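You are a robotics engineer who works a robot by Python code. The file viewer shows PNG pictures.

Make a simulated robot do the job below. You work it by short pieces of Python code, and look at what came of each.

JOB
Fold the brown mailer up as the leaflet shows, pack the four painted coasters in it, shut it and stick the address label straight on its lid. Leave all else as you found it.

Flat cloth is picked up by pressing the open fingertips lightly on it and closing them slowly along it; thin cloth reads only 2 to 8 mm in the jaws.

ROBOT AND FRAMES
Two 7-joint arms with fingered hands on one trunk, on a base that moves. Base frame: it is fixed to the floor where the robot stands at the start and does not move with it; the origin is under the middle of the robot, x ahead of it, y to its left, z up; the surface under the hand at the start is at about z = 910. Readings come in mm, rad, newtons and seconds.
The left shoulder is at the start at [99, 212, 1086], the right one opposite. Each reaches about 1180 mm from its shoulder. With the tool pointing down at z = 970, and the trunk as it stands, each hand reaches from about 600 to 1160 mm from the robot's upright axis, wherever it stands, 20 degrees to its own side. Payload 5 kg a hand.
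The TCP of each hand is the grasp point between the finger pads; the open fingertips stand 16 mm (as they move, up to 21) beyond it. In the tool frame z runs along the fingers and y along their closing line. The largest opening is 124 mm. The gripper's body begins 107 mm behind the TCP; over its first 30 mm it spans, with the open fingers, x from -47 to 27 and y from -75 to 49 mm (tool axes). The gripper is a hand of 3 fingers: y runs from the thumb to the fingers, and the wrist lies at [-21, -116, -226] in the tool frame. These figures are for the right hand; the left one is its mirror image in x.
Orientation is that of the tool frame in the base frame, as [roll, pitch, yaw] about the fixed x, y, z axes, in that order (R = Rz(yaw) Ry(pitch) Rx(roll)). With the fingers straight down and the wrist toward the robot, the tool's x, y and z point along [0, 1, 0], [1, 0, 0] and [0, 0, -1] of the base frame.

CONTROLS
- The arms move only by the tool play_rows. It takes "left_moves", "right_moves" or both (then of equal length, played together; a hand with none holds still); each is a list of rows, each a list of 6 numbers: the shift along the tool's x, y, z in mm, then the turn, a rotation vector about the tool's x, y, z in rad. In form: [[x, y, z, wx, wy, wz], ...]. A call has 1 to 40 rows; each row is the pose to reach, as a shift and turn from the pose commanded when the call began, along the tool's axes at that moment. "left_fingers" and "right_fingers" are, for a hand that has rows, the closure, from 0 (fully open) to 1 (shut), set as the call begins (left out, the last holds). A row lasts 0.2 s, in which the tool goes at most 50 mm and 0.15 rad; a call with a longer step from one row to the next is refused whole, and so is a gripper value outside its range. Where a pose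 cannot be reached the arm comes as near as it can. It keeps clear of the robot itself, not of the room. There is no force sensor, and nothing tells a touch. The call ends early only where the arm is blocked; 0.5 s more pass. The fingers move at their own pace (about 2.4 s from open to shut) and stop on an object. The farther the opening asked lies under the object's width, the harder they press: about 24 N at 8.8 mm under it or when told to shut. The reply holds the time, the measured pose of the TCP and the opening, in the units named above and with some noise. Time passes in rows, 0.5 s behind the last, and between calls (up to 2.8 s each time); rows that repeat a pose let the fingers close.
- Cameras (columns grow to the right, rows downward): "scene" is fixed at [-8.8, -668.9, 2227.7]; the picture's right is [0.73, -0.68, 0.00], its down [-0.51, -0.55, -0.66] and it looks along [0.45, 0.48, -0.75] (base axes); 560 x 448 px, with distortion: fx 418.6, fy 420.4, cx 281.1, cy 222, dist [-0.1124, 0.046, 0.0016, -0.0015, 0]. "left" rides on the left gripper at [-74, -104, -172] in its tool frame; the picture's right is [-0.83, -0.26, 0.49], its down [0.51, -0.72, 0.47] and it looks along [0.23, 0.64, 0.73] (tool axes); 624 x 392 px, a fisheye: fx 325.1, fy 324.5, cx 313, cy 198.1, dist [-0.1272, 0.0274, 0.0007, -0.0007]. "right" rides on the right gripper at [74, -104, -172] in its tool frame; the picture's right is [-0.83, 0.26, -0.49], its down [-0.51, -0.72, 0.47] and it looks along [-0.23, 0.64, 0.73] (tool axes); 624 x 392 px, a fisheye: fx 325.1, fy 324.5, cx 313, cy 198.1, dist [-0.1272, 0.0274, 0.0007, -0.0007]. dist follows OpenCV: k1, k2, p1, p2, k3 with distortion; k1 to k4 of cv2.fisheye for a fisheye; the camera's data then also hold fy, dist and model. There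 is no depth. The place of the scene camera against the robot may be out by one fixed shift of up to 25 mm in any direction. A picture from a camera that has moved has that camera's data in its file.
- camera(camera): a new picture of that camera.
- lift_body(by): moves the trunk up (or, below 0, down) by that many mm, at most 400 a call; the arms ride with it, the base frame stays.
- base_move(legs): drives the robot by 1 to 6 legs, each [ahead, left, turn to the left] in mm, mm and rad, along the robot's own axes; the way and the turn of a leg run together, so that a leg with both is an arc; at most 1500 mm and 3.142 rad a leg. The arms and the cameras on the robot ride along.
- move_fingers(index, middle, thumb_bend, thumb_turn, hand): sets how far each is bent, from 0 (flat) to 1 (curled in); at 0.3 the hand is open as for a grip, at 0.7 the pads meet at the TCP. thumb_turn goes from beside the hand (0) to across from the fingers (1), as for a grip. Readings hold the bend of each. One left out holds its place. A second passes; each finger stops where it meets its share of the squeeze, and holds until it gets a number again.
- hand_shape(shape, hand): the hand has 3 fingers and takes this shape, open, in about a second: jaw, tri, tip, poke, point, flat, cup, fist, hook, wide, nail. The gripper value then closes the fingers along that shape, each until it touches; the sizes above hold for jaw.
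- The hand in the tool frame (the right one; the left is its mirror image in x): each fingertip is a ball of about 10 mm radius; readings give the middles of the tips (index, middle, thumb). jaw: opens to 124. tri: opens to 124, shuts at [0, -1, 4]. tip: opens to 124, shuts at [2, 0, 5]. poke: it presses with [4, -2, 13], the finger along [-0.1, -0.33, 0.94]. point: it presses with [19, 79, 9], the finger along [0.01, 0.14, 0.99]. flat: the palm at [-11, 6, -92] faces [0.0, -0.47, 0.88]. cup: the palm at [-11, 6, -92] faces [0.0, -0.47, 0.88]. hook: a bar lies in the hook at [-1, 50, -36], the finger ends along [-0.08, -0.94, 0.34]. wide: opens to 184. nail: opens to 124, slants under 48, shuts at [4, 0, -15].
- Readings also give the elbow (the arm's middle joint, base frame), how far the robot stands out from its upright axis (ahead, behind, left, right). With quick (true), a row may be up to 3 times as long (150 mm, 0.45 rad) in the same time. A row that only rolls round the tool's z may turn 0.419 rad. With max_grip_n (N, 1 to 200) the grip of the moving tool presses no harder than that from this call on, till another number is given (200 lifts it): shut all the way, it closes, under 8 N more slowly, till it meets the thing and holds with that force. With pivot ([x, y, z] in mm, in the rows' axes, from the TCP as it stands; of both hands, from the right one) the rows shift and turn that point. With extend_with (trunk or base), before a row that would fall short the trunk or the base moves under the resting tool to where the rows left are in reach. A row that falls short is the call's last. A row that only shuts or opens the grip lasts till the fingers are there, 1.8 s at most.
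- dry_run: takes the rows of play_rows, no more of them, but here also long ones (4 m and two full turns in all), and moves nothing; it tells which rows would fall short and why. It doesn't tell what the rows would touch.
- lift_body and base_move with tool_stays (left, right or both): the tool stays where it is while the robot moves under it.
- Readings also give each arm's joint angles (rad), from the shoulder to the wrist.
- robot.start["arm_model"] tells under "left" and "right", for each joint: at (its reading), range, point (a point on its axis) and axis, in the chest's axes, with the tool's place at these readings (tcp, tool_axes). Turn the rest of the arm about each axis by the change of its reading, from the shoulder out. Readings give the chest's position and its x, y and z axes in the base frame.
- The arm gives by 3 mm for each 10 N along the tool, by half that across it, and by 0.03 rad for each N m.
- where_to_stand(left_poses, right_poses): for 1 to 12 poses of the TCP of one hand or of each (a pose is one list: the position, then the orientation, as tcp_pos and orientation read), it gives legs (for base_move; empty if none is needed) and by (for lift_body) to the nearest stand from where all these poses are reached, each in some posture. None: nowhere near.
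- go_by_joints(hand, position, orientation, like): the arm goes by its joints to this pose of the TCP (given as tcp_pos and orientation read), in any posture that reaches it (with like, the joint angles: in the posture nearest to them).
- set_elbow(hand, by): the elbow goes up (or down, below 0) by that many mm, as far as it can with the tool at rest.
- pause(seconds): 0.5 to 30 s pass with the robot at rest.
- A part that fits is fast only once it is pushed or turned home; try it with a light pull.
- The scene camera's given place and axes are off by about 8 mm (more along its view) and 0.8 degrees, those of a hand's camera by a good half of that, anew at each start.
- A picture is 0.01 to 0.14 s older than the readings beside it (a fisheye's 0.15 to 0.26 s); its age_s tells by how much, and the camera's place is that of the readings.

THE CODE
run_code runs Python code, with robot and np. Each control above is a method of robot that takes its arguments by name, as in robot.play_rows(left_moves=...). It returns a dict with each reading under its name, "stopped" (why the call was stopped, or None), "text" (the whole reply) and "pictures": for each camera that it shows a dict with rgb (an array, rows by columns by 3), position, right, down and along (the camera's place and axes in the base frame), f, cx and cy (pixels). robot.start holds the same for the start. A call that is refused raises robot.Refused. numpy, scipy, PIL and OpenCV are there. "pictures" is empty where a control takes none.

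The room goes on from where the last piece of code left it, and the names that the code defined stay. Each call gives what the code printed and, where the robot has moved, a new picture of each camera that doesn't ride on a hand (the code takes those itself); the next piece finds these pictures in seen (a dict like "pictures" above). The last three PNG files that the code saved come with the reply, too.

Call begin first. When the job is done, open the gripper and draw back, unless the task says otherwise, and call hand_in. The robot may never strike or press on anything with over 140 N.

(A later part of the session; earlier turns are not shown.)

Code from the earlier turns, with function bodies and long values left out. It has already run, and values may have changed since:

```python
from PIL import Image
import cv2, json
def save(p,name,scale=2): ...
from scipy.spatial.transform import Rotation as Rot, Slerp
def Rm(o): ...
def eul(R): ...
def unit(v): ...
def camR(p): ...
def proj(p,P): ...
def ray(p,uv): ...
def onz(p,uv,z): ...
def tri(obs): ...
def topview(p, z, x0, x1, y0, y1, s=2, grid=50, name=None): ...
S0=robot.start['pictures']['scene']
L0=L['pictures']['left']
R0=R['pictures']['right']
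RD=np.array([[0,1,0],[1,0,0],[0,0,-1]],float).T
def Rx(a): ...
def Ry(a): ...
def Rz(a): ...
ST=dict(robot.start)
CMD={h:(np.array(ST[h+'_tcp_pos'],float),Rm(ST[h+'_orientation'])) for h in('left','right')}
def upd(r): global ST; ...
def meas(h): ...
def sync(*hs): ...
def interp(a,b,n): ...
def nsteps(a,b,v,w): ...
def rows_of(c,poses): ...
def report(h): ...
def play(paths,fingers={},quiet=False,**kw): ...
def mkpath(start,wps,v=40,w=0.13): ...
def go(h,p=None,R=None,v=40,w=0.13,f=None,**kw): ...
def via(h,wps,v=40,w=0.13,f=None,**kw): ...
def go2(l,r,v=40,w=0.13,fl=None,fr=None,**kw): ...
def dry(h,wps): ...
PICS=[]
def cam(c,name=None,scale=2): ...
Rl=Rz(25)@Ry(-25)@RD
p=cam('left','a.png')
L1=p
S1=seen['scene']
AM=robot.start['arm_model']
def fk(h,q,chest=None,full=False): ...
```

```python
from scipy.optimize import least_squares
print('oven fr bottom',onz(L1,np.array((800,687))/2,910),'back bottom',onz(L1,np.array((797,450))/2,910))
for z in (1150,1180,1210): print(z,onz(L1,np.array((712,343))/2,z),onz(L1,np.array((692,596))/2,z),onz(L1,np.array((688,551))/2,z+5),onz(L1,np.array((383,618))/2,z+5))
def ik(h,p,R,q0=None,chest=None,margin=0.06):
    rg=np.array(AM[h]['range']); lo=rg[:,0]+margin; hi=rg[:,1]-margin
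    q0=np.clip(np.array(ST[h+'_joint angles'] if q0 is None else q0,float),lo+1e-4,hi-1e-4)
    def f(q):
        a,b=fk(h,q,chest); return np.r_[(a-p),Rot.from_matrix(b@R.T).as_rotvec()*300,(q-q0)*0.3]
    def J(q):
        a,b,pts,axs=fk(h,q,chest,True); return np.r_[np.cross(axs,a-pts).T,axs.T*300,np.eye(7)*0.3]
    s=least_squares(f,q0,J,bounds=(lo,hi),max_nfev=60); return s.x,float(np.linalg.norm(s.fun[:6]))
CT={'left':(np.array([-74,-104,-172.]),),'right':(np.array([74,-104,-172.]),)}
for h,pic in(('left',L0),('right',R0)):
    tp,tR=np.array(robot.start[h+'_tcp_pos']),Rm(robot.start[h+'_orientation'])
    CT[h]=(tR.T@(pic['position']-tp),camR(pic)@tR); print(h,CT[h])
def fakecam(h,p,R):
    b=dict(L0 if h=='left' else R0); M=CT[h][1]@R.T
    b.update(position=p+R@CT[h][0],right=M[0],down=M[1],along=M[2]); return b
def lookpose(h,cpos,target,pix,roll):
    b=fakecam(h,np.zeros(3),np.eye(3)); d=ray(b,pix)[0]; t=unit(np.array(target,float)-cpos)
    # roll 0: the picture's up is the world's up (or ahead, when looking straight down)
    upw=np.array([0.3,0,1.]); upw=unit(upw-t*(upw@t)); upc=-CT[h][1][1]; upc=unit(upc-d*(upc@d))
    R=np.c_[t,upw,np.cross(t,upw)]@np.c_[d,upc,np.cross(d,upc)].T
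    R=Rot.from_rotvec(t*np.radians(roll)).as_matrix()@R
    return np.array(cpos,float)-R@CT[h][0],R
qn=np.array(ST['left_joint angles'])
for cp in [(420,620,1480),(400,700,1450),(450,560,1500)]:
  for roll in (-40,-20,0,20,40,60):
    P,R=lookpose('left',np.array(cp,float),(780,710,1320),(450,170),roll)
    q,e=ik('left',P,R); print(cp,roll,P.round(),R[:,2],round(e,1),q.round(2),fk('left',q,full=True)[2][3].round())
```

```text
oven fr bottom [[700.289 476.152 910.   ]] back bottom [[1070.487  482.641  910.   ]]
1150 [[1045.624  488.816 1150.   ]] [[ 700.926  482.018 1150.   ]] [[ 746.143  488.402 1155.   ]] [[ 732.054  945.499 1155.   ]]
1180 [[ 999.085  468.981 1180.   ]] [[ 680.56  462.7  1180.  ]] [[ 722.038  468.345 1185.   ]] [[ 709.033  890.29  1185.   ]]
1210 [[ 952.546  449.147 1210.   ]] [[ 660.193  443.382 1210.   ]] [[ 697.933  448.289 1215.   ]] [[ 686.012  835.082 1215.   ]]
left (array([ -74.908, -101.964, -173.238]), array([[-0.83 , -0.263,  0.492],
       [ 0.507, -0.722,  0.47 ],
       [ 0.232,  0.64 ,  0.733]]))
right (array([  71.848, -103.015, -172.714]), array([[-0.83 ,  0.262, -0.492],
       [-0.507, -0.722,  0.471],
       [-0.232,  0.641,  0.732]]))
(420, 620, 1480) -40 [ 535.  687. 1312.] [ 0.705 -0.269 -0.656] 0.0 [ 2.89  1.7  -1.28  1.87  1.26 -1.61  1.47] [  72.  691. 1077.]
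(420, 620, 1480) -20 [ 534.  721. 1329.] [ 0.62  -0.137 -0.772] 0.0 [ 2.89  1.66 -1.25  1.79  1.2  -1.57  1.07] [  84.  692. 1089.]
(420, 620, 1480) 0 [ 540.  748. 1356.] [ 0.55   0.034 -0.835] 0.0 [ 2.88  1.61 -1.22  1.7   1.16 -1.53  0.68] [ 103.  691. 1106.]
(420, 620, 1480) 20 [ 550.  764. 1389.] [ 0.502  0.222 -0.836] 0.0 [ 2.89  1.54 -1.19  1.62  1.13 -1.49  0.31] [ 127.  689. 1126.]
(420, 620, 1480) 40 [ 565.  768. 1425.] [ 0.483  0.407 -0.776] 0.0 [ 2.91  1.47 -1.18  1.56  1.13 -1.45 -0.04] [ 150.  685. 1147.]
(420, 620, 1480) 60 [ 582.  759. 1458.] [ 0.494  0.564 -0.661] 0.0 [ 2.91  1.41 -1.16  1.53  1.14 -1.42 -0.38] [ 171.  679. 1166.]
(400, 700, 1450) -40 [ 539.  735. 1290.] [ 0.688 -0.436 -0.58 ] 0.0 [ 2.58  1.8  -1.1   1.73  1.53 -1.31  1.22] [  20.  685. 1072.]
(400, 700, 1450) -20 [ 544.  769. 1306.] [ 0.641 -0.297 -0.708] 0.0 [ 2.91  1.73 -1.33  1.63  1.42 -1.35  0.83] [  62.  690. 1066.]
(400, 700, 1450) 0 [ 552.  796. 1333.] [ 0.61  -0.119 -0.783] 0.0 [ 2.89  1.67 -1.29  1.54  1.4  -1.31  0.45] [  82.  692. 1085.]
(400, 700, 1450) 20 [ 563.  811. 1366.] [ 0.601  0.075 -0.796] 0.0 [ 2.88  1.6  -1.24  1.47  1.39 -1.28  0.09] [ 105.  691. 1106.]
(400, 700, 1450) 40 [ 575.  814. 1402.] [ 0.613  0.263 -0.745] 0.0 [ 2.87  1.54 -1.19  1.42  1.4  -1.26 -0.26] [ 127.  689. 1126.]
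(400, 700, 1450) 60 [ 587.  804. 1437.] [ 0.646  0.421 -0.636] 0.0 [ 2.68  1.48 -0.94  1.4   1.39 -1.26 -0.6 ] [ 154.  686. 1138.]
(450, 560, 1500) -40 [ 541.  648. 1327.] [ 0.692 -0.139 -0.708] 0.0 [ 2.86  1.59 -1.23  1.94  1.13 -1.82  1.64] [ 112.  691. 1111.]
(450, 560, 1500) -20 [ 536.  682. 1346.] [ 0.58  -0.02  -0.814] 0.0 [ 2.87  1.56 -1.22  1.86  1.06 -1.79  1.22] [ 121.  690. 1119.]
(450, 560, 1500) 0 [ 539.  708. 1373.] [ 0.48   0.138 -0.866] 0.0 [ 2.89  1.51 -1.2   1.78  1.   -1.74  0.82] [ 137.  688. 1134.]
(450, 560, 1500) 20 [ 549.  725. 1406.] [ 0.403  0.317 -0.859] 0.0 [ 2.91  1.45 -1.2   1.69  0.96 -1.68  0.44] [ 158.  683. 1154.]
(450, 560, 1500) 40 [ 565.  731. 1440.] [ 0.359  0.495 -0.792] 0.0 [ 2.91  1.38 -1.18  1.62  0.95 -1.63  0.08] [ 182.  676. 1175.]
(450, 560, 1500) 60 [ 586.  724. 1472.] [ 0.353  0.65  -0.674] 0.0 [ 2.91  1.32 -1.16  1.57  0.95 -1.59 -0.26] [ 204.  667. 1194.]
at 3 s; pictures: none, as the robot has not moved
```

```python
def play(paths,fingers={},quiet=False,**kw):
    n=max(len(v) for v in paths.values()); paths={h:list(v)+[v[-1]]*(n-len(v)) for h,v in paths.items()}
    i=0
    while i<n:
        j=min(n,i+40)
        for h,v in paths.items():
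            for k in range(i+1,j):
                if Rot.from_matrix(CMD[h][1].T@v[k][1]).magnitude()>2.5: j=min(j,k); break
        a={h+'_moves':rows_of(CMD[h],v[i:j]) for h,v in paths.items()}
        if i==0: a.update({h+'_fingers':float(f) for h,f in fingers.items()})
        r=upd(robot.play_rows(**a,**kw))
        extra=[l for l in r['text'].split('\n') if l and not any(l.startswith(k) for k in robot.start.keys())]
        if extra: print('NOTE',extra)
        if r['stopped'] or any('out of reach' in l for l in extra):
            print('STOPPED',r['stopped']); sync(*paths.keys())
            for h in paths: print(report(h))
            return False
        for h,v in paths.items(): CMD[h]=v[j-1]
        i=j
    if not quiet:
        for h in paths: print(report(h))
    return True
P,R=lookpose('left',np.array((420,640,1480.)),(790,715,1300),(450,180),5)
ok=via('left',[((560,500,1410),Rz(15)@Ry(-30)@RD),(P,R)])
p=cam('left','a.png')
```

```text
NOTE ["left joints allow a turn about the tool's z of: [1.745, -0.873]"]
left: pos [ 545.8  763.3 1361.9] err [-1.2 -2.7  0.2] rot err [-0.  -0.1 -0.5] w 123.7 elbow [104.9, 690.0, 1115.1]
at 6 s; pictures: scene, a.png
```

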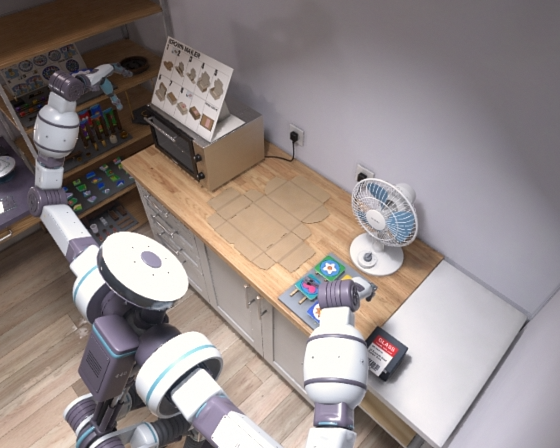

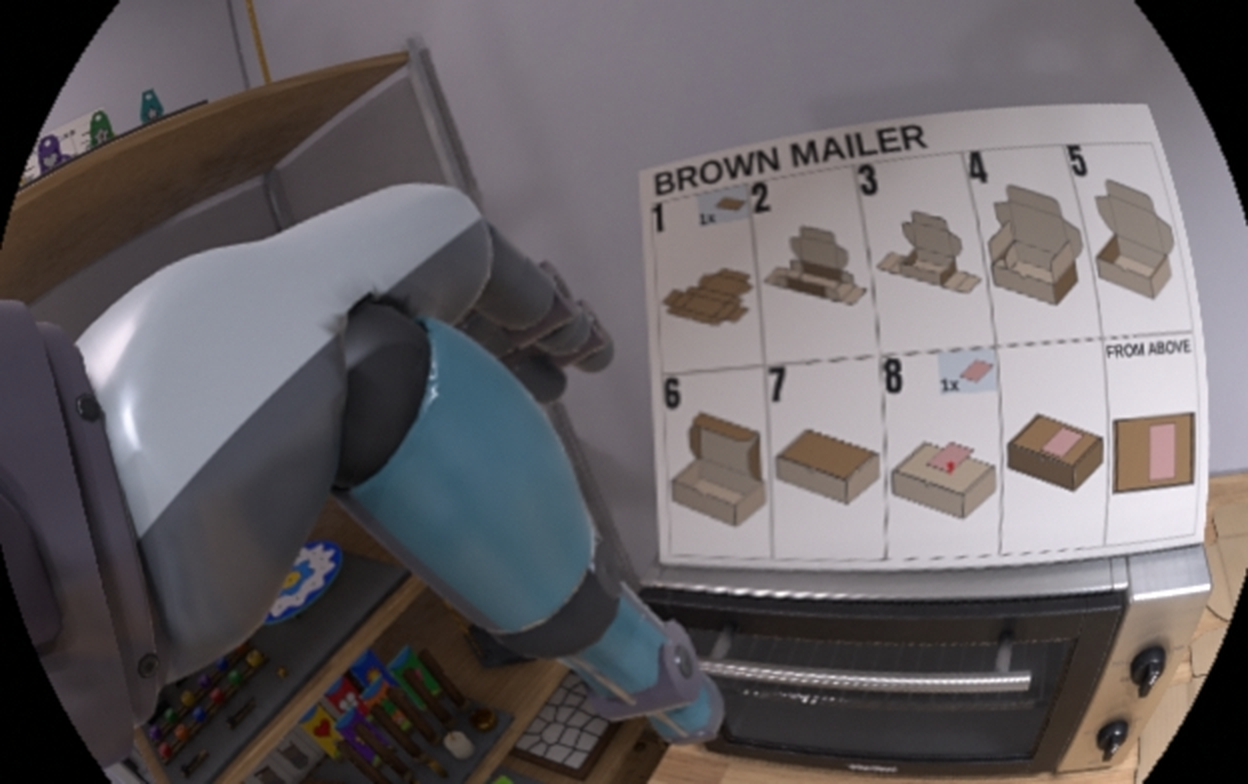

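```python
L2=p
TR=tri([(L1,np.array((530,212))/2),(L2,np.array((1147,104))/2)]); BR=tri([(L1,np.array((688,551))/2),(L2,np.array((1203,543))/2)]); BL=tri([(L1,np.array((383,618))/2),(L2,np.array((660,565))/2)])
print(TR,BR,BL)
TR,BR,BL=TR[0],BR[0],BL[0]
def planeview(p,O,U,V,W,H,name=None):
    a,b=np.meshgrid(np.linspace(0,1,W),np.linspace(0,1,H)); P=O+a.reshape(-1,1)*U+b.reshape(-1,1)*V
    uv=proj(p,P).reshape(H,W,2).astype(np.float32); im=cv2.remap(p['rgb'],uv[...,0],uv[...,1],cv2.INTER_CUBIC)
    if name: Image.fromarray(im).save(name)
    return im
TL=BL+TR-BR
im=planeview(L2,TL,TR-TL,BL-TL,1600,1130,'a.png')
nrm=unit(np.cross(BR-BL,TL-BL)); print(nrm)
```

```text
(array([ 872.073,  474.52 , 1442.149]), [0.47359679676065325, 0.47359679676071703]) (array([ 723.477,  469.652, 1182.835]), [0.23746632573949622, 0.23746632573925708]) (array([ 707.926,  889.698, 1184.084]), [1.4851884953690093, 1.4851884953690517])
[-0.867 -0.034  0.497]
at 6 s; pictures: a.png
```

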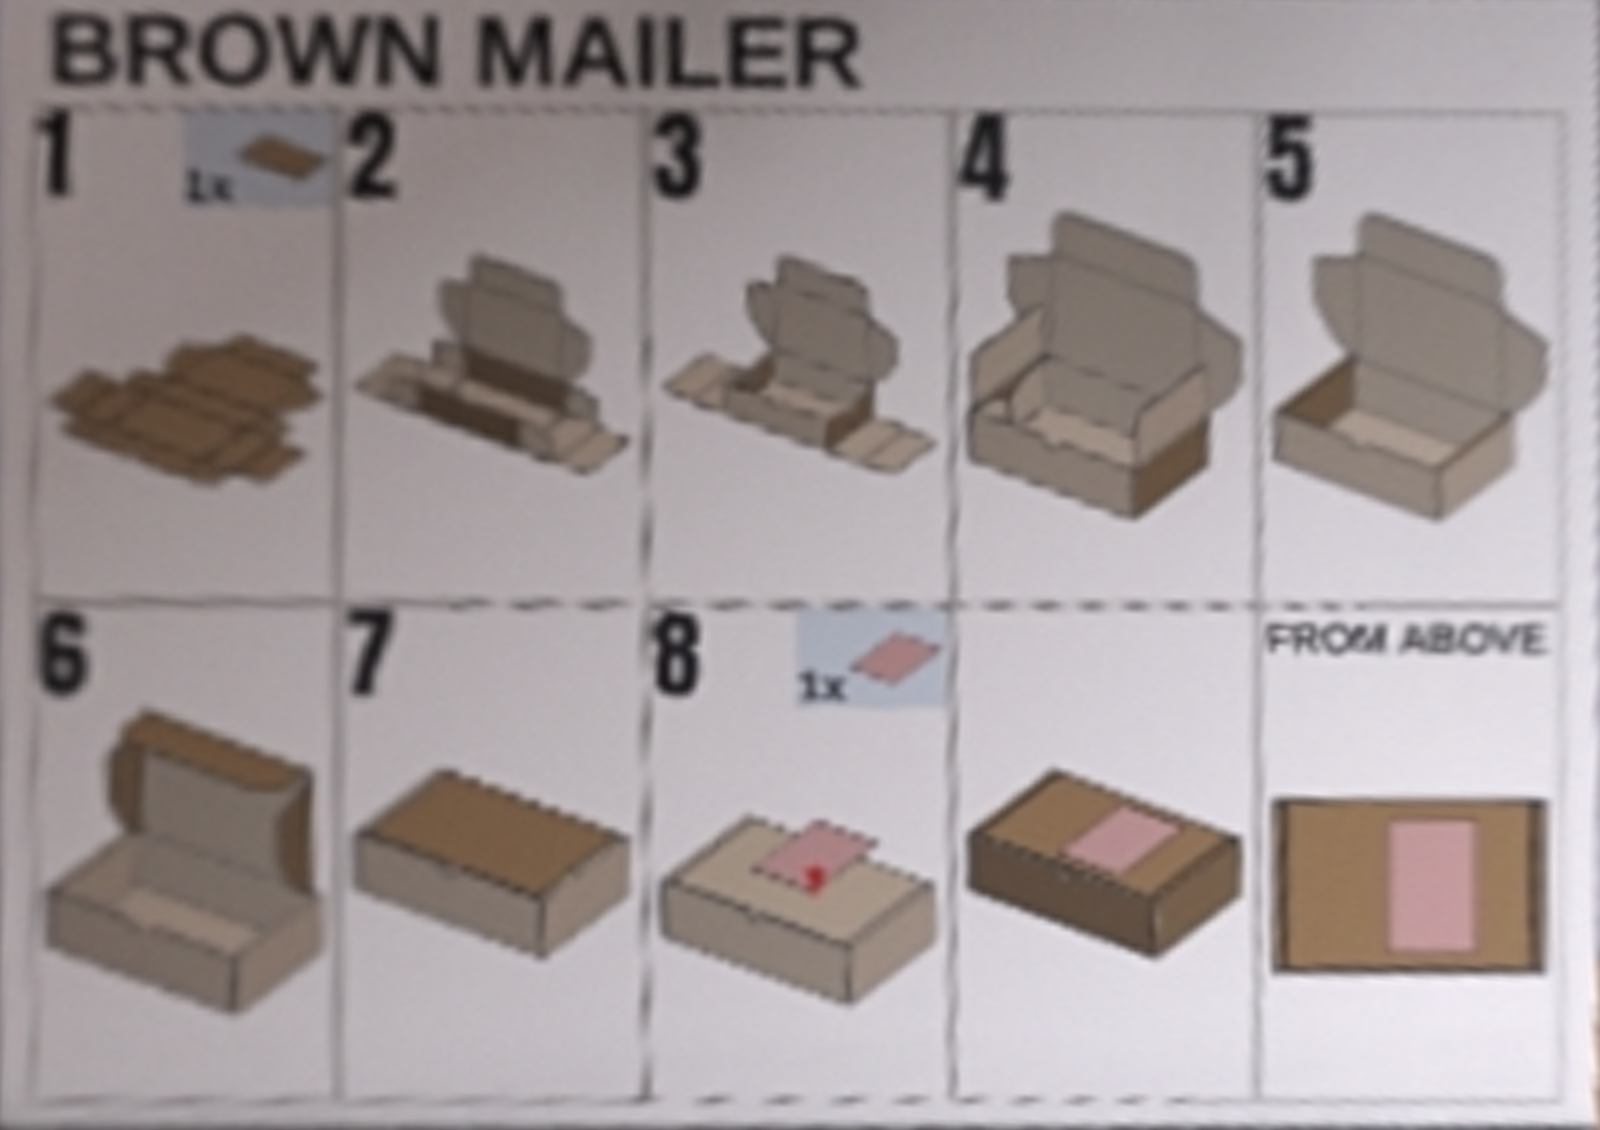

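```python
def tips(h,p,R): return p+np.array(ST[h+'_fingertips'])@R.T
def lp(a,b): return TL+a*(TR-TL)+b*(BL-TL)
res=[]
for (a,b) in [(0.75,0.55),(0.3,0.55)]:
    t=lp(a,b); P,R=lookpose('left',t+nrm*285,t,(480,185),5)
    q,e=ik('left',P,R); clr=(tips('left',P,R)-TL)@nrm
    print(P,e,q,clr,tips('left',P,R))
    res.append((P,R,e,clr.min()))
if all(r[2]<1 and r[3]>55 for r in res):
    for i,(P,R,e,c) in enumerate(res):
        go('left',P,R,v=30); p=cam('left'); planeview(p,TL,TR-TL,BL-TL,1600,1130,'ab'[i]+'.png')
```

```text
[ 667.333  686.524 1317.36 ] 8.957122839880941e-05 [ 2.395  1.462 -0.906  1.661  1.139 -1.414  0.673] [ 71.265  75.151 138.443] [[ 725.975  714.858 1347.021]
 [ 716.81   737.86  1340.412]
 [ 614.937  650.257 1284.195]]
[ 660.334  875.545 1317.922] 0.00036949783429996076 [ 2.444  1.411 -0.873  1.178  1.192 -1.31   0.23 ] [ 71.265  75.151 138.443] [[ 718.977  903.878 1347.583]
 [ 709.811  926.881 1340.974]
 [ 607.938  839.278 1284.757]]
NOTE ["left joints allow a turn about the tool's z of: [2.094, -1.047]"]
left: pos [ 665.8  683.1 1315.7] err [-1.5 -3.4 -1.7] rot err [ 0.  -0.2 -0.1] w 123.7 elbow [169.2, 686.0, 1125.1]
NOTE ["left joints allow a turn about the tool's z of: [1.047, -1.745]"]
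left: pos [ 662.   872.3 1316.1] err [ 1.7 -3.2 -1.8] rot err [-0.1  0.1 -0.2] w 123.7 elbow [188.7, 680.7, 1134.0]
at 9 s; pictures: scene, a.png, b.png
```

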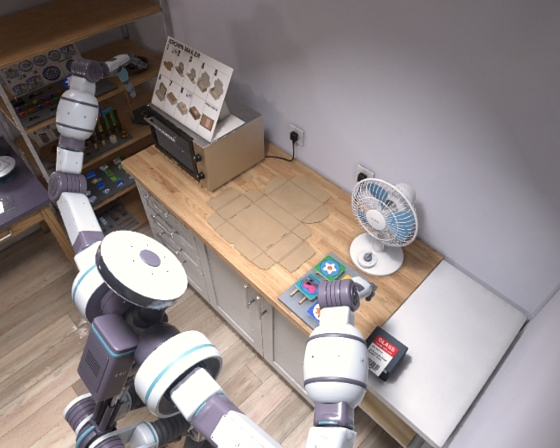

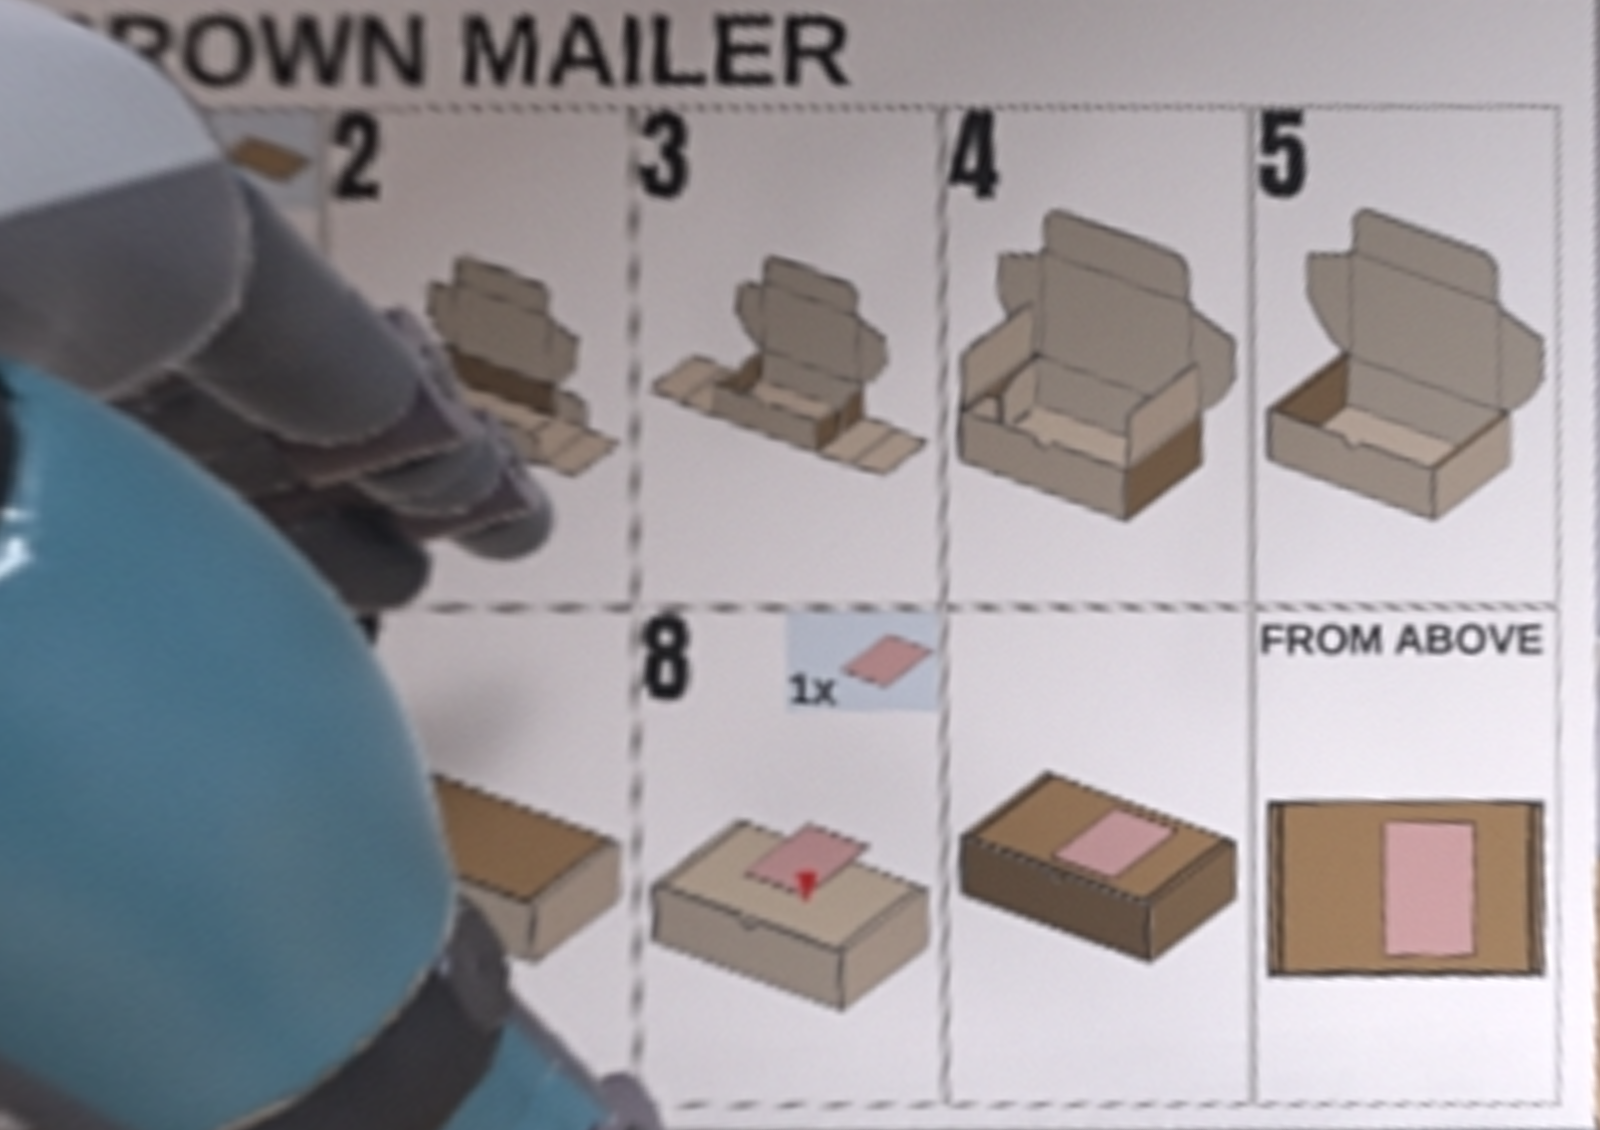

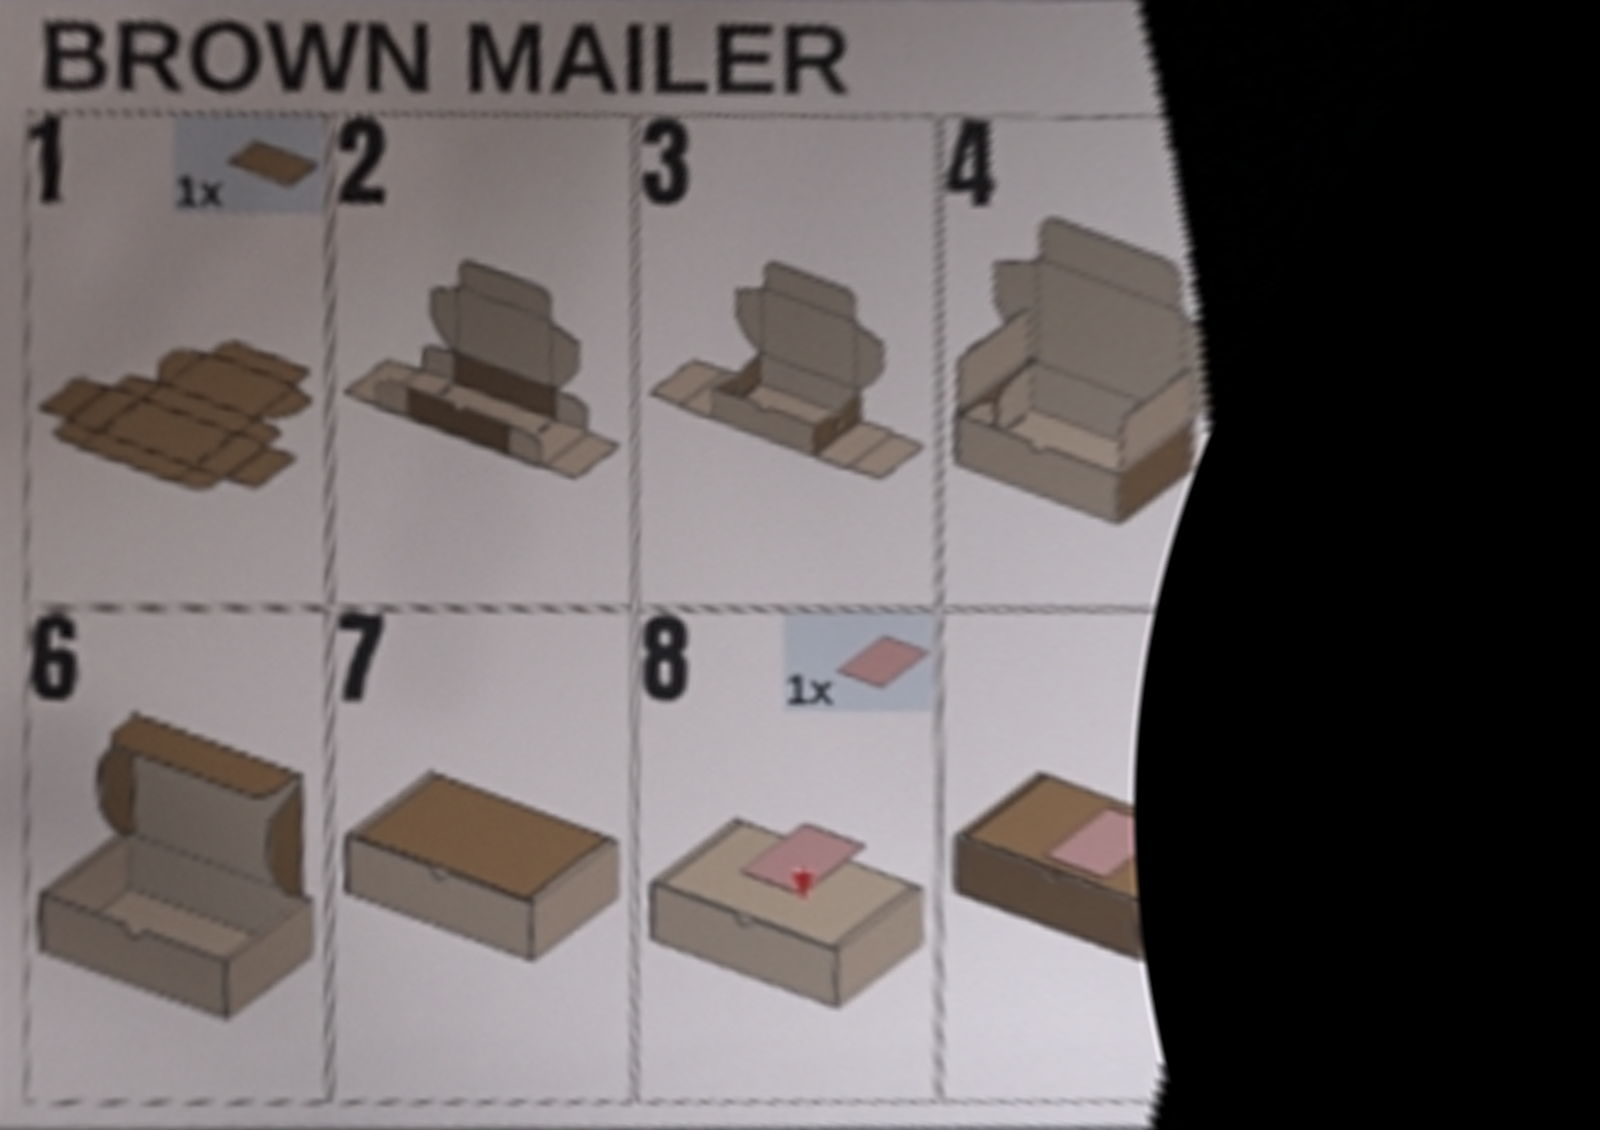

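```python
via('left',[((560,780,1370),None),((560,520,1400),Rz(10)@Ry(-30)@RD),((640,300,1350),Ry(-20)@RD)])
def look(h,cpos,target,pix=None,roll=0,name=None,do=True,v=40):
    pix=pix or ((440,196) if h=='left' else (186,196))
    P,R=lookpose(h,np.array(cpos,float),target,pix,roll); q,e=ik(h,P,R)
    print('look',h,P.round(),'z',R[:,2].round(2),'ik',round(e,1),q.round(2),'tips z',tips(h,P,R)[:,2].round())
    if do and e<1:
        if go(h,P,R,v=v): return cam(h,name)
for roll in(-30,0,30): look('left',(640,200,1330),(790,170,910),roll=roll,do=False)
for roll in(-30,0,30): look('right',(640,100,1330),(790,170,910),roll=roll,do=False)
```

```text
NOTE ["left joints allow a turn about the tool's z of: [2.443, -0.698]"]
left: pos [ 639.8  295.7 1346.1] err [-0.2 -4.3 -3.9] rot err [ 0.1 -0.2  0.1] w 123.7 elbow [351.8, 603.8, 1195.2]
look left [ 632.  244. 1120.] z [-0.06 -0.41 -0.91] ik 0.0 [ 2.4   1.04 -1.17  2.06  1.6  -1.95  1.96] tips z [1093. 1086. 1144.]
look left [ 669.  276. 1131.] z [-0.17 -0.18 -0.97] ik 0.0 [ 2.3   1.   -1.04  1.94  1.45 -1.95  1.31] tips z [1112. 1108. 1146.]
look left [ 716.  283. 1148.] z [-0.17  0.08 -0.98] ik 0.0 [ 2.3   0.92 -1.03  1.81  1.38 -1.87  0.71] tips z [1131. 1131. 1157.]
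look right [ 729.   40. 1146.] z [-0.14 -0.06 -0.99] ik 63.6 [-0.46  2.51  1.57  1.85 -1.57  1.37 -2.09] tips z [1131. 1130. 1155.]
look right [ 683.   41. 1129.] z [-0.19  0.2  -0.96] ik 46.8 [-0.45  2.51  1.57  1.93 -1.51  1.48 -1.51] tips z [1110. 1105. 1145.]
look right [ 643.   66. 1119.] z [-0.11  0.44 -0.89] ik 50.4 [-0.43  2.51  1.57  2.01 -1.42  1.51 -0.91] tips z [1091. 1083. 1145.]
at 14 s; pictures: scene
```

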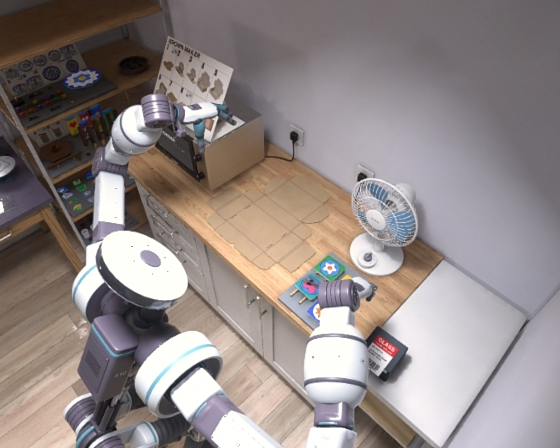

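```python
def resync(*hs,n=3):
    hs=hs or ('left','right'); acc={h:[] for h in hs}
    for i in range(n):
        upd(robot.pause(seconds=0.5))
        for h in hs: acc[h].append(meas(h))
    for h in hs:
        CMD[h]=(np.mean([a[0] for a in acc[h]],0),Rot.from_matrix(np.array([a[1] for a in acc[h]])).mean().as_matrix())
        print(h,np.std([a[0] for a in acc[h]],0))
resync()
A=look('left',(600,200,1400),(790,170,910),roll=0,name='a.png')
B=look('left',(620,60,1270),(730,20,910),roll=0,name='b.png')
C=look('left',(560,270,1230),(730,250,910),roll=0,name='c.png')
```

```text
left [0.047 0.047 0.   ]
right [0.047 0.047 0.   ]
look left [ 633.  277. 1202.] z [-0.15 -0.18 -0.97] ik 0.0 [ 2.57  1.02 -1.21  1.93  1.59 -1.95  1.35] tips z [1185. 1180. 1215.]
NOTE ["left joints allow a turn about the tool's z of: [2.793, -0.524]"]
left: pos [ 628.3  276.4 1203.7] err [-4.6 -0.5  1.2] rot err [ 0.1  0.3 -0.3] w 123.7 elbow [354.2, 603.3, 1199.7]
look left [ 647.  130. 1069.] z [-0.23 -0.18 -0.96] ik 0.0 [ 2.39  0.84 -1.27  2.05  1.52 -1.81  1.56] tips z [1047. 1042. 1087.]
NOTE ["left joints allow a turn about the tool's z of: [4.014, -1.92]"]
left: pos [ 638.9  131.6 1068.1] err [-7.7  1.3 -1. ] rot err [ 0.1  0.3 -0.2] w 123.7 elbow [425.3, 550.8, 1183.4]
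look left [ 615.  347. 1037.] z [-0.03 -0.19 -0.98] ik 0.0 [ 2.39  1.36 -1.36  2.23  1.37 -1.59  1.34] tips z [1027. 1022. 1043.]
NOTE ["left joints allow a turn about the tool's z of: [3.84, -1.396]"]
left: pos [ 611.4  350.4 1038.9] err [-3.1  3.9  1.7] rot err [ 0.  -0.1 -0.4] w 123.7 elbow [225.9, 673.0, 1123.3]
at 22 s; pictures: scene, a.png, b.png, c.png
```

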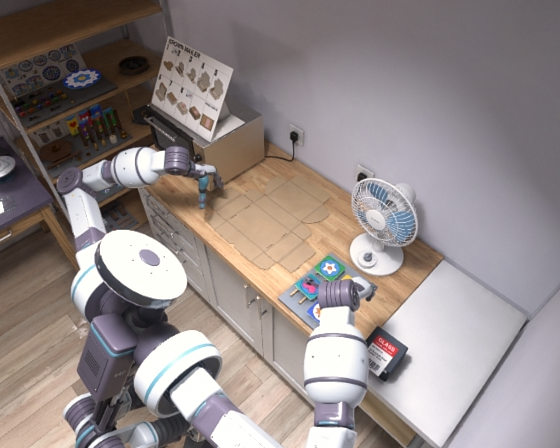

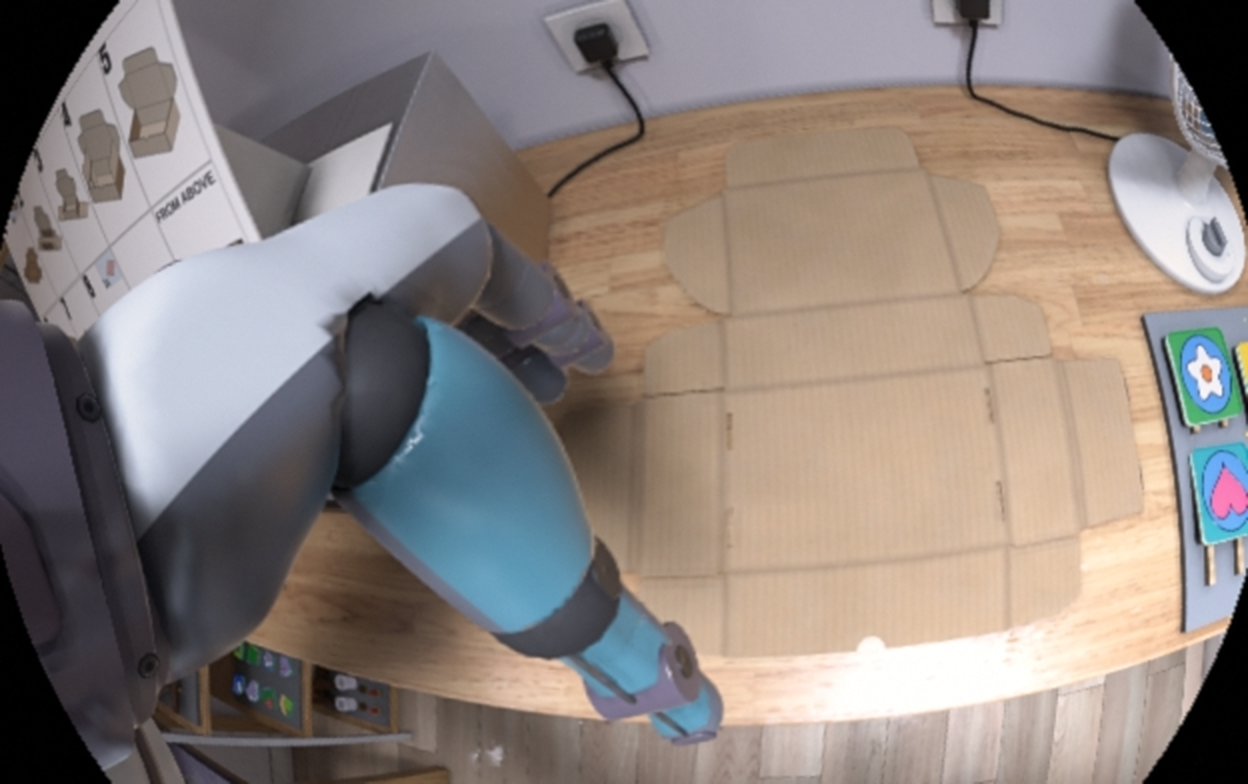

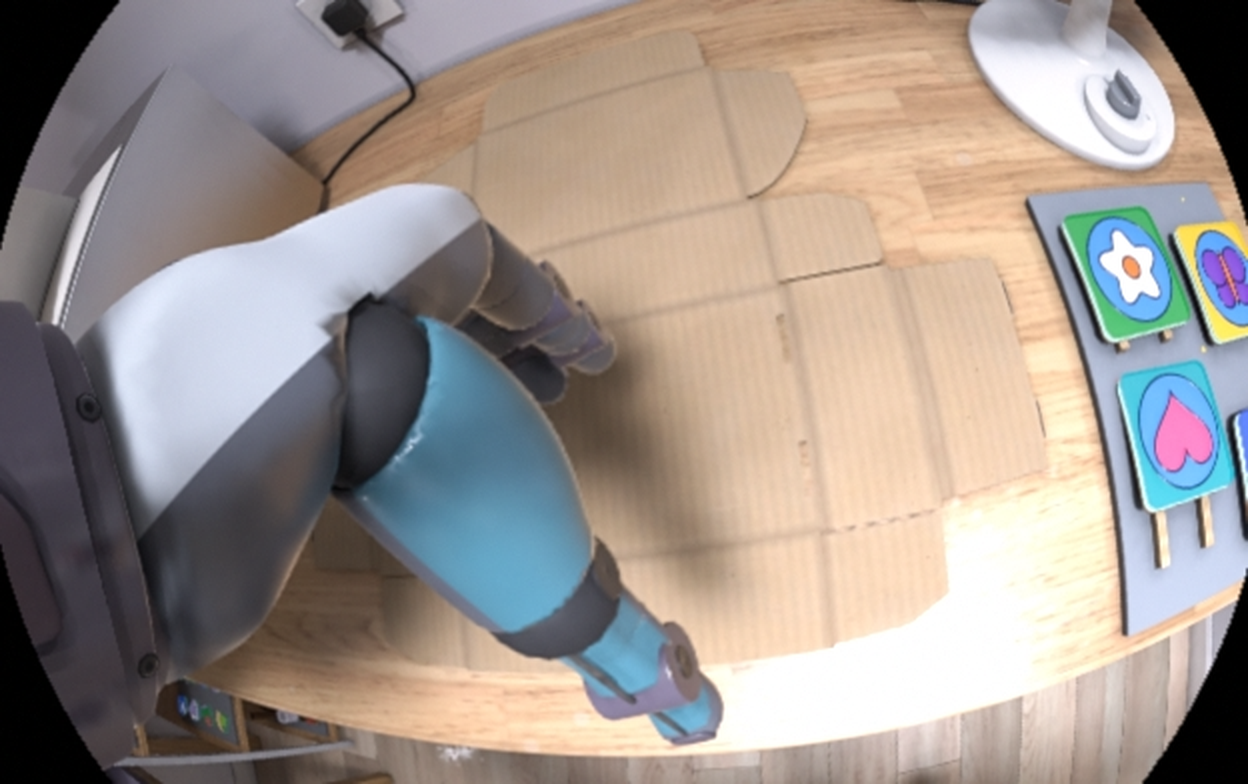

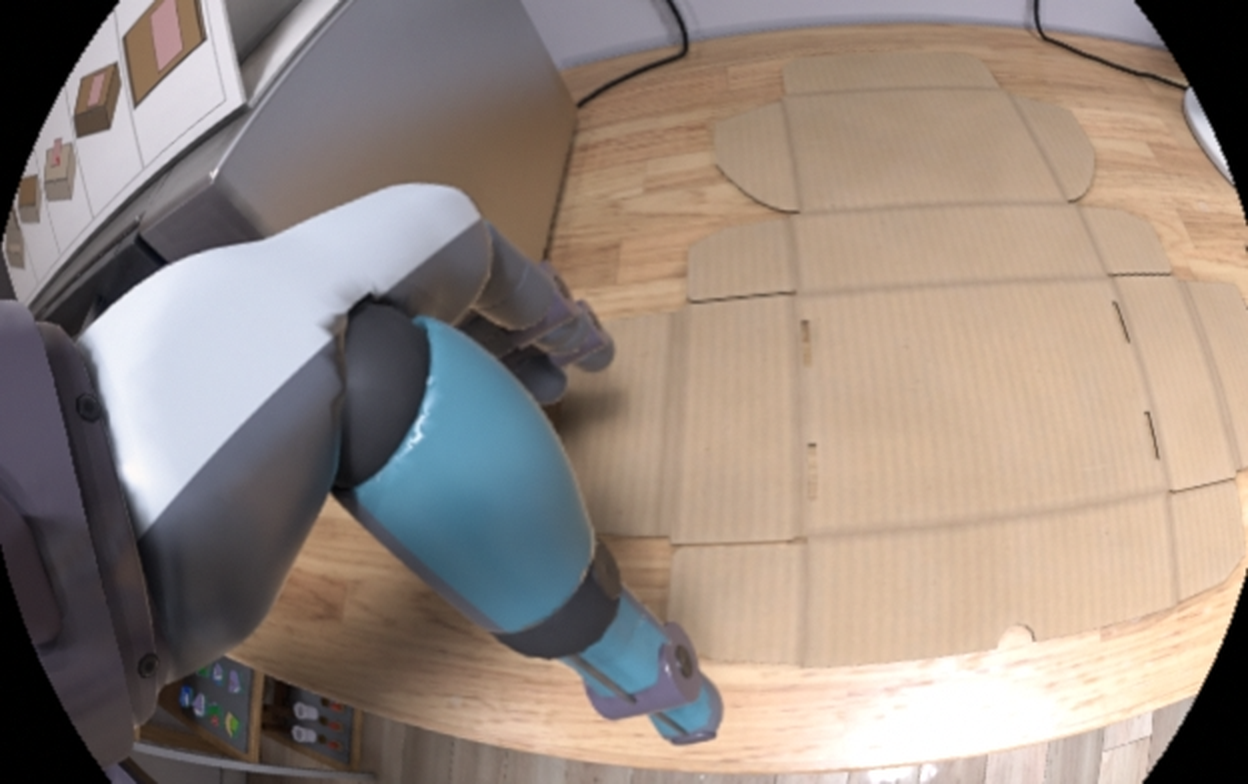

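```python
for i in range(3):
    upd(robot.pause(seconds=0.5)); print(report('left'),ST['robot x, y, heading'],ST['chest position']); print(report('right'))
go('left',CMD['left'][0]+[0,0,0.01]); 
go('left',CMD['left'][0]+[0,-100,50]); 
for i in range(3):
    upd(robot.pause(seconds=0.5)); print(report('left'),ST['robot x, y, heading'],ST['chest position'])
```

```text
left: pos [ 611.3  350.6 1038.9] err [-3.2  4.1  1.7] rot err [ 0.  -0.1 -0.4] w 123.7 elbow [225.9, 673.0, 1123.3] [-4.0, 0.8, 0.005] [81.1, -0.5, 1107.6]
right: pos [ 580.4 -379.5 1109.5] err [ 0.4 -0.3  0.9] rot err [ 0.  0. -0.] w 124.0 elbow [112.6, -661.8, 1264.6]
left: pos [ 611.2  350.6 1038.9] err [-3.3  4.1  1.7] rot err [ 0.  -0.1 -0.4] w 123.7 elbow [225.9, 673.0, 1123.3] [-4.0, 0.8, 0.005] [81.1, -0.5, 1107.6]
right: pos [ 580.3 -379.5 1109.5] err [ 0.3 -0.3  0.9] rot err [ 0.  0. -0.] w 124.0 elbow [112.6, -661.8, 1264.6]
left: pos [ 611.2  350.6 1038.9] err [-3.3  4.1  1.7] rot err [ 0.  -0.1 -0.4] w 123.7 elbow [225.9, 673.0, 1123.3] [-4.0, 0.8, 0.005] [81.1, -0.5, 1107.6]
right: pos [ 580.3 -379.5 1109.6] err [ 0.3 -0.3  1. ] rot err [ 0.  0. -0.] w 124.0 elbow [112.6, -661.8, 1264.6]
NOTE ["left joints allow a turn about the tool's z of: [4.014, -1.571]"]
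left: pos [ 611.7  349.5 1038.6] err [-2.8  3.   1.4] rot err [ 0.  -0.1 -0.4] w 123.7 elbow [225.9, 673.0, 1123.3]
NOTE ["left joints allow a turn about the tool's z of: [4.189, -1.571]"]
left: pos [ 608.9  248.  1087.6] err [-5.6  1.5  0.4] rot err [ 0.1 -0.1 -0.3] w 123.7 elbow [319.7, 633.6, 1154.6]
left: pos [ 608.9  248.4 1087.3] err [-5.6  1.9  0.1] rot err [ 0.  -0.2 -0.4] w 123.7 elbow [319.7, 633.6, 1154.6] [-4.0, 0.8, 0.005] [81.6, -1.6, 1108.7]
left: pos [ 608.9  248.1 1087. ] err [-5.6  1.6 -0.2] rot err [ 0.  -0.2 -0.4] w 123.7 elbow [321.0, 636.3, 1154.1] [-4.0, 0.8, 0.005] [81.5, -1.5, 1108.7]
left: pos [ 608.8  248.2 1087. ] err [-5.7  1.7 -0.2] rot err [ 0.  -0.2 -0.4] w 123.7 elbow [315.7, 632.8, 1155.8] [-4.0, 0.8, 0.005] [81.5, -1.4, 1108.7]
at 27 s; pictures: scene
```

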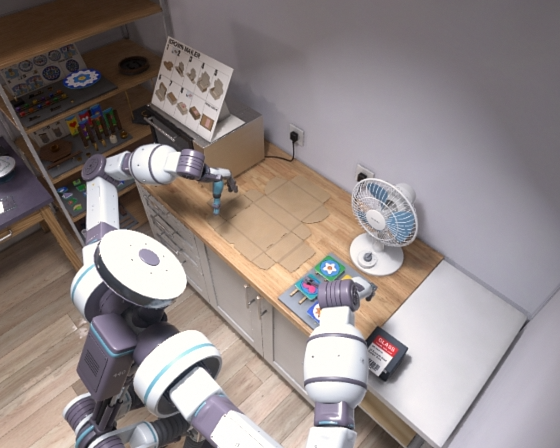

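```python
_play=play
import io,contextlib
def play(paths,fingers={},quiet=False,**kw):
    b=io.StringIO()
    with contextlib.redirect_stdout(b): r=_play(paths,fingers,quiet,**kw)
    for l in b.getvalue().split('\n'):
        if l.startswith('NOTE'):
            ex=[e for e in eval(l[5:]) if 'joints allow a turn' not in e]
            if ex: print('NOTE',ex)
        elif l: print(l)
    return r
resync('left')
p0=CMD['left'][0].copy()
for d in [(0,-100,0),(0,0,0),(100,0,0),(0,0,0),(0,0,-60),(0,0,0),(10,0,0),(0,0,0),(0,10,0),(0,0,0)]:
    go('left',p0+d,v=25); print('   chest',ST['chest position'],'fk-meas',(fk('left',ST['left_joint angles'])[0]-meas('left')[0]).round(1))
```

```text
left [0. 0. 0.]
left: pos [ 613.7  149.  1089. ] err [4.9 0.8 2. ] rot err [0.1 0.  0.2] w 123.7 elbow [406.0, 570.6, 1180.9]
   chest [81.3, -0.2, 1108.7] fk-meas [-0.3 -0.6  0.7]
left: pos [ 611.3  248.4 1089.6] err [2.5 0.2 2.6] rot err [-0.1  0.4 -0. ] w 123.7 elbow [323.7, 633.6, 1156.5]
   chest [80.5, 0.6, 1108.2] fk-meas [-0.6 -0.5 -0. ]
left: pos [ 709.3  248.8 1090. ] err [0.5 0.6 3. ] rot err [-0.   0.5 -0. ] w 123.7 elbow [372.2, 603.4, 1153.1]
   chest [81.1, 0.2, 1106.4] fk-meas [-0.   0.9 -0.6]
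left: pos [ 611.7  250.6 1089.6] err [2.9 2.4 2.6] rot err [-0.1  0.2  0. ] w 123.8 elbow [318.1, 627.7, 1155.6]
   chest [78.9, -0.9, 1110.2] fk-meas [-1.9 -1.9  2.1]
left: pos [ 608.9  250.  1027.3] err [0.1 1.8 0.3] rot err [0.1 0.4 0.2] w 123.8 elbow [307.1, 642.2, 1133.4]
   chest [81.6, 0.7, 1109.5] fk-meas [ 0.1 -1.1  1.4]
left: pos [ 609.6  247.6 1090.3] err [ 0.8 -0.6  3.3] rot err [-0.   0.4  0.1] w 123.8 elbow [324.2, 628.1, 1157.4]
   chest [79.9, -0.7, 1110.8] fk-meas [ 0.4 -0.4 -0.1]
left: pos [ 620.6  247.2 1090.5] err [ 1.8 -1.   3.5] rot err [-0.1  0.4 -0. ] w 123.8 elbow [324.6, 628.4, 1156.6]
   chest [82.3, -1.1, 1103.5] fk-meas [-0.1 -0.1 -0.2]
left: pos [ 608.8  249.2 1091.3] err [0.  1.  4.3] rot err [-0.1  0.3  0.1] w 123.8 elbow [321.0, 632.4, 1158.6]
   chest [82.4, 0.3, 1104.7] fk-meas [ 1.3 -1.2 -0. ]
left: pos [ 609.2  257.1 1091.1] err [ 0.4 -1.1  4.1] rot err [-0.2  0.4  0.1] w 123.8 elbow [317.5, 635.7, 1154.3]
   chest [82.8, 0.4, 1104.7] fk-meas [ 1.3  0.4 -0.1]
left: pos [ 607.7  247.9 1089.2] err [-1.1 -0.3  2.2] rot err [-0.1  0.4  0.1] w 123.8 elbow [320.1, 633.7, 1158.4]
   chest [80.7, 0.5, 1104.0] fk-meas [0.2 0.4 0.1]
at 38 s; pictures: scene
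```

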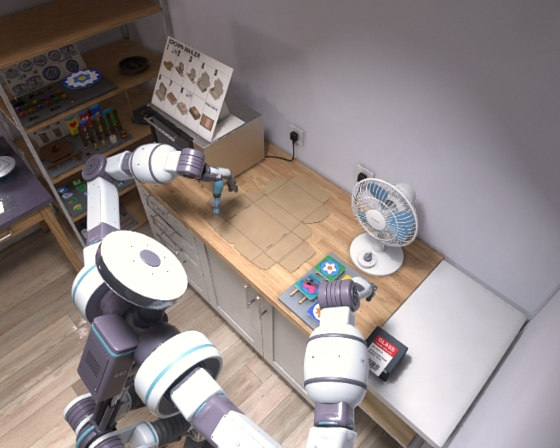

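```python
resync()
def ikm(h,p,R,n=6,chest=None):
    best=None; rs=np.random.RandomState(0); rg=np.array(AM[h]['range']); s=1 if h=='left' else -1
    seeds=[None,np.array([2.3,0.9,-1.0*s,2.0,1.35*s,-1.8*s,1.0*s]),np.array([1.2,1.3,0,1.8,1.4*s,-1.3*s,2.0*s]),np.array([1.8,0.6,-0.6*s,1.4,0.8*s,-1.3*s,0])]+[rs.uniform(rg[:,0],rg[:,1]) for i in range(max(0,n-4))]
    for q0 in seeds:
        q,e=ik(h,p,R,q0,chest)
        if best is None or e<best[1]-0.5: best=(q,e)
        if e<0.5: break
    return best
D=look('right',(500,-520,1330),(620,-540,930),roll=0,name='a.png')
E=look('right',(480,-400,1200),(620,-540,930),roll=0,name='b.png',do=False)
E=look('right',(560,-230,1330),(680,-220,920),roll=0,name='b.png',do=False)
```

```text
left [0.047 0.047 0.   ]
right [0.    0.047 0.   ]
look right [ 506. -608. 1136.] z [-0.19  0.16 -0.97] ik 0.0 [ 1.17  2.08 -0.27  1.9  -1.32  1.42 -2.35] tips z [1114. 1112. 1152.]
right: pos [ 503.  -609.2 1136. ] err [-2.6 -0.9  0.4] rot err [ 0.4 -0.1  0. ] w 124.1 elbow [46.8, -676.7, 1205.0]
look right [ 484. -533. 1033.] z [ 0.1  -0.05 -0.99] ik 0.0 [ 1.31  2.   -0.44  2.42 -1.88  1.54 -1.42] tips z [1036. 1033. 1025.]
look right [ 574. -310. 1132.] z [-0.22  0.17 -0.96] ik 0.0 [ 0.5   2.21  0.5   2.11 -1.2   1.34 -1.86] tips z [1110. 1107. 1150.]
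at 42 s; pictures: scene, a.png
```

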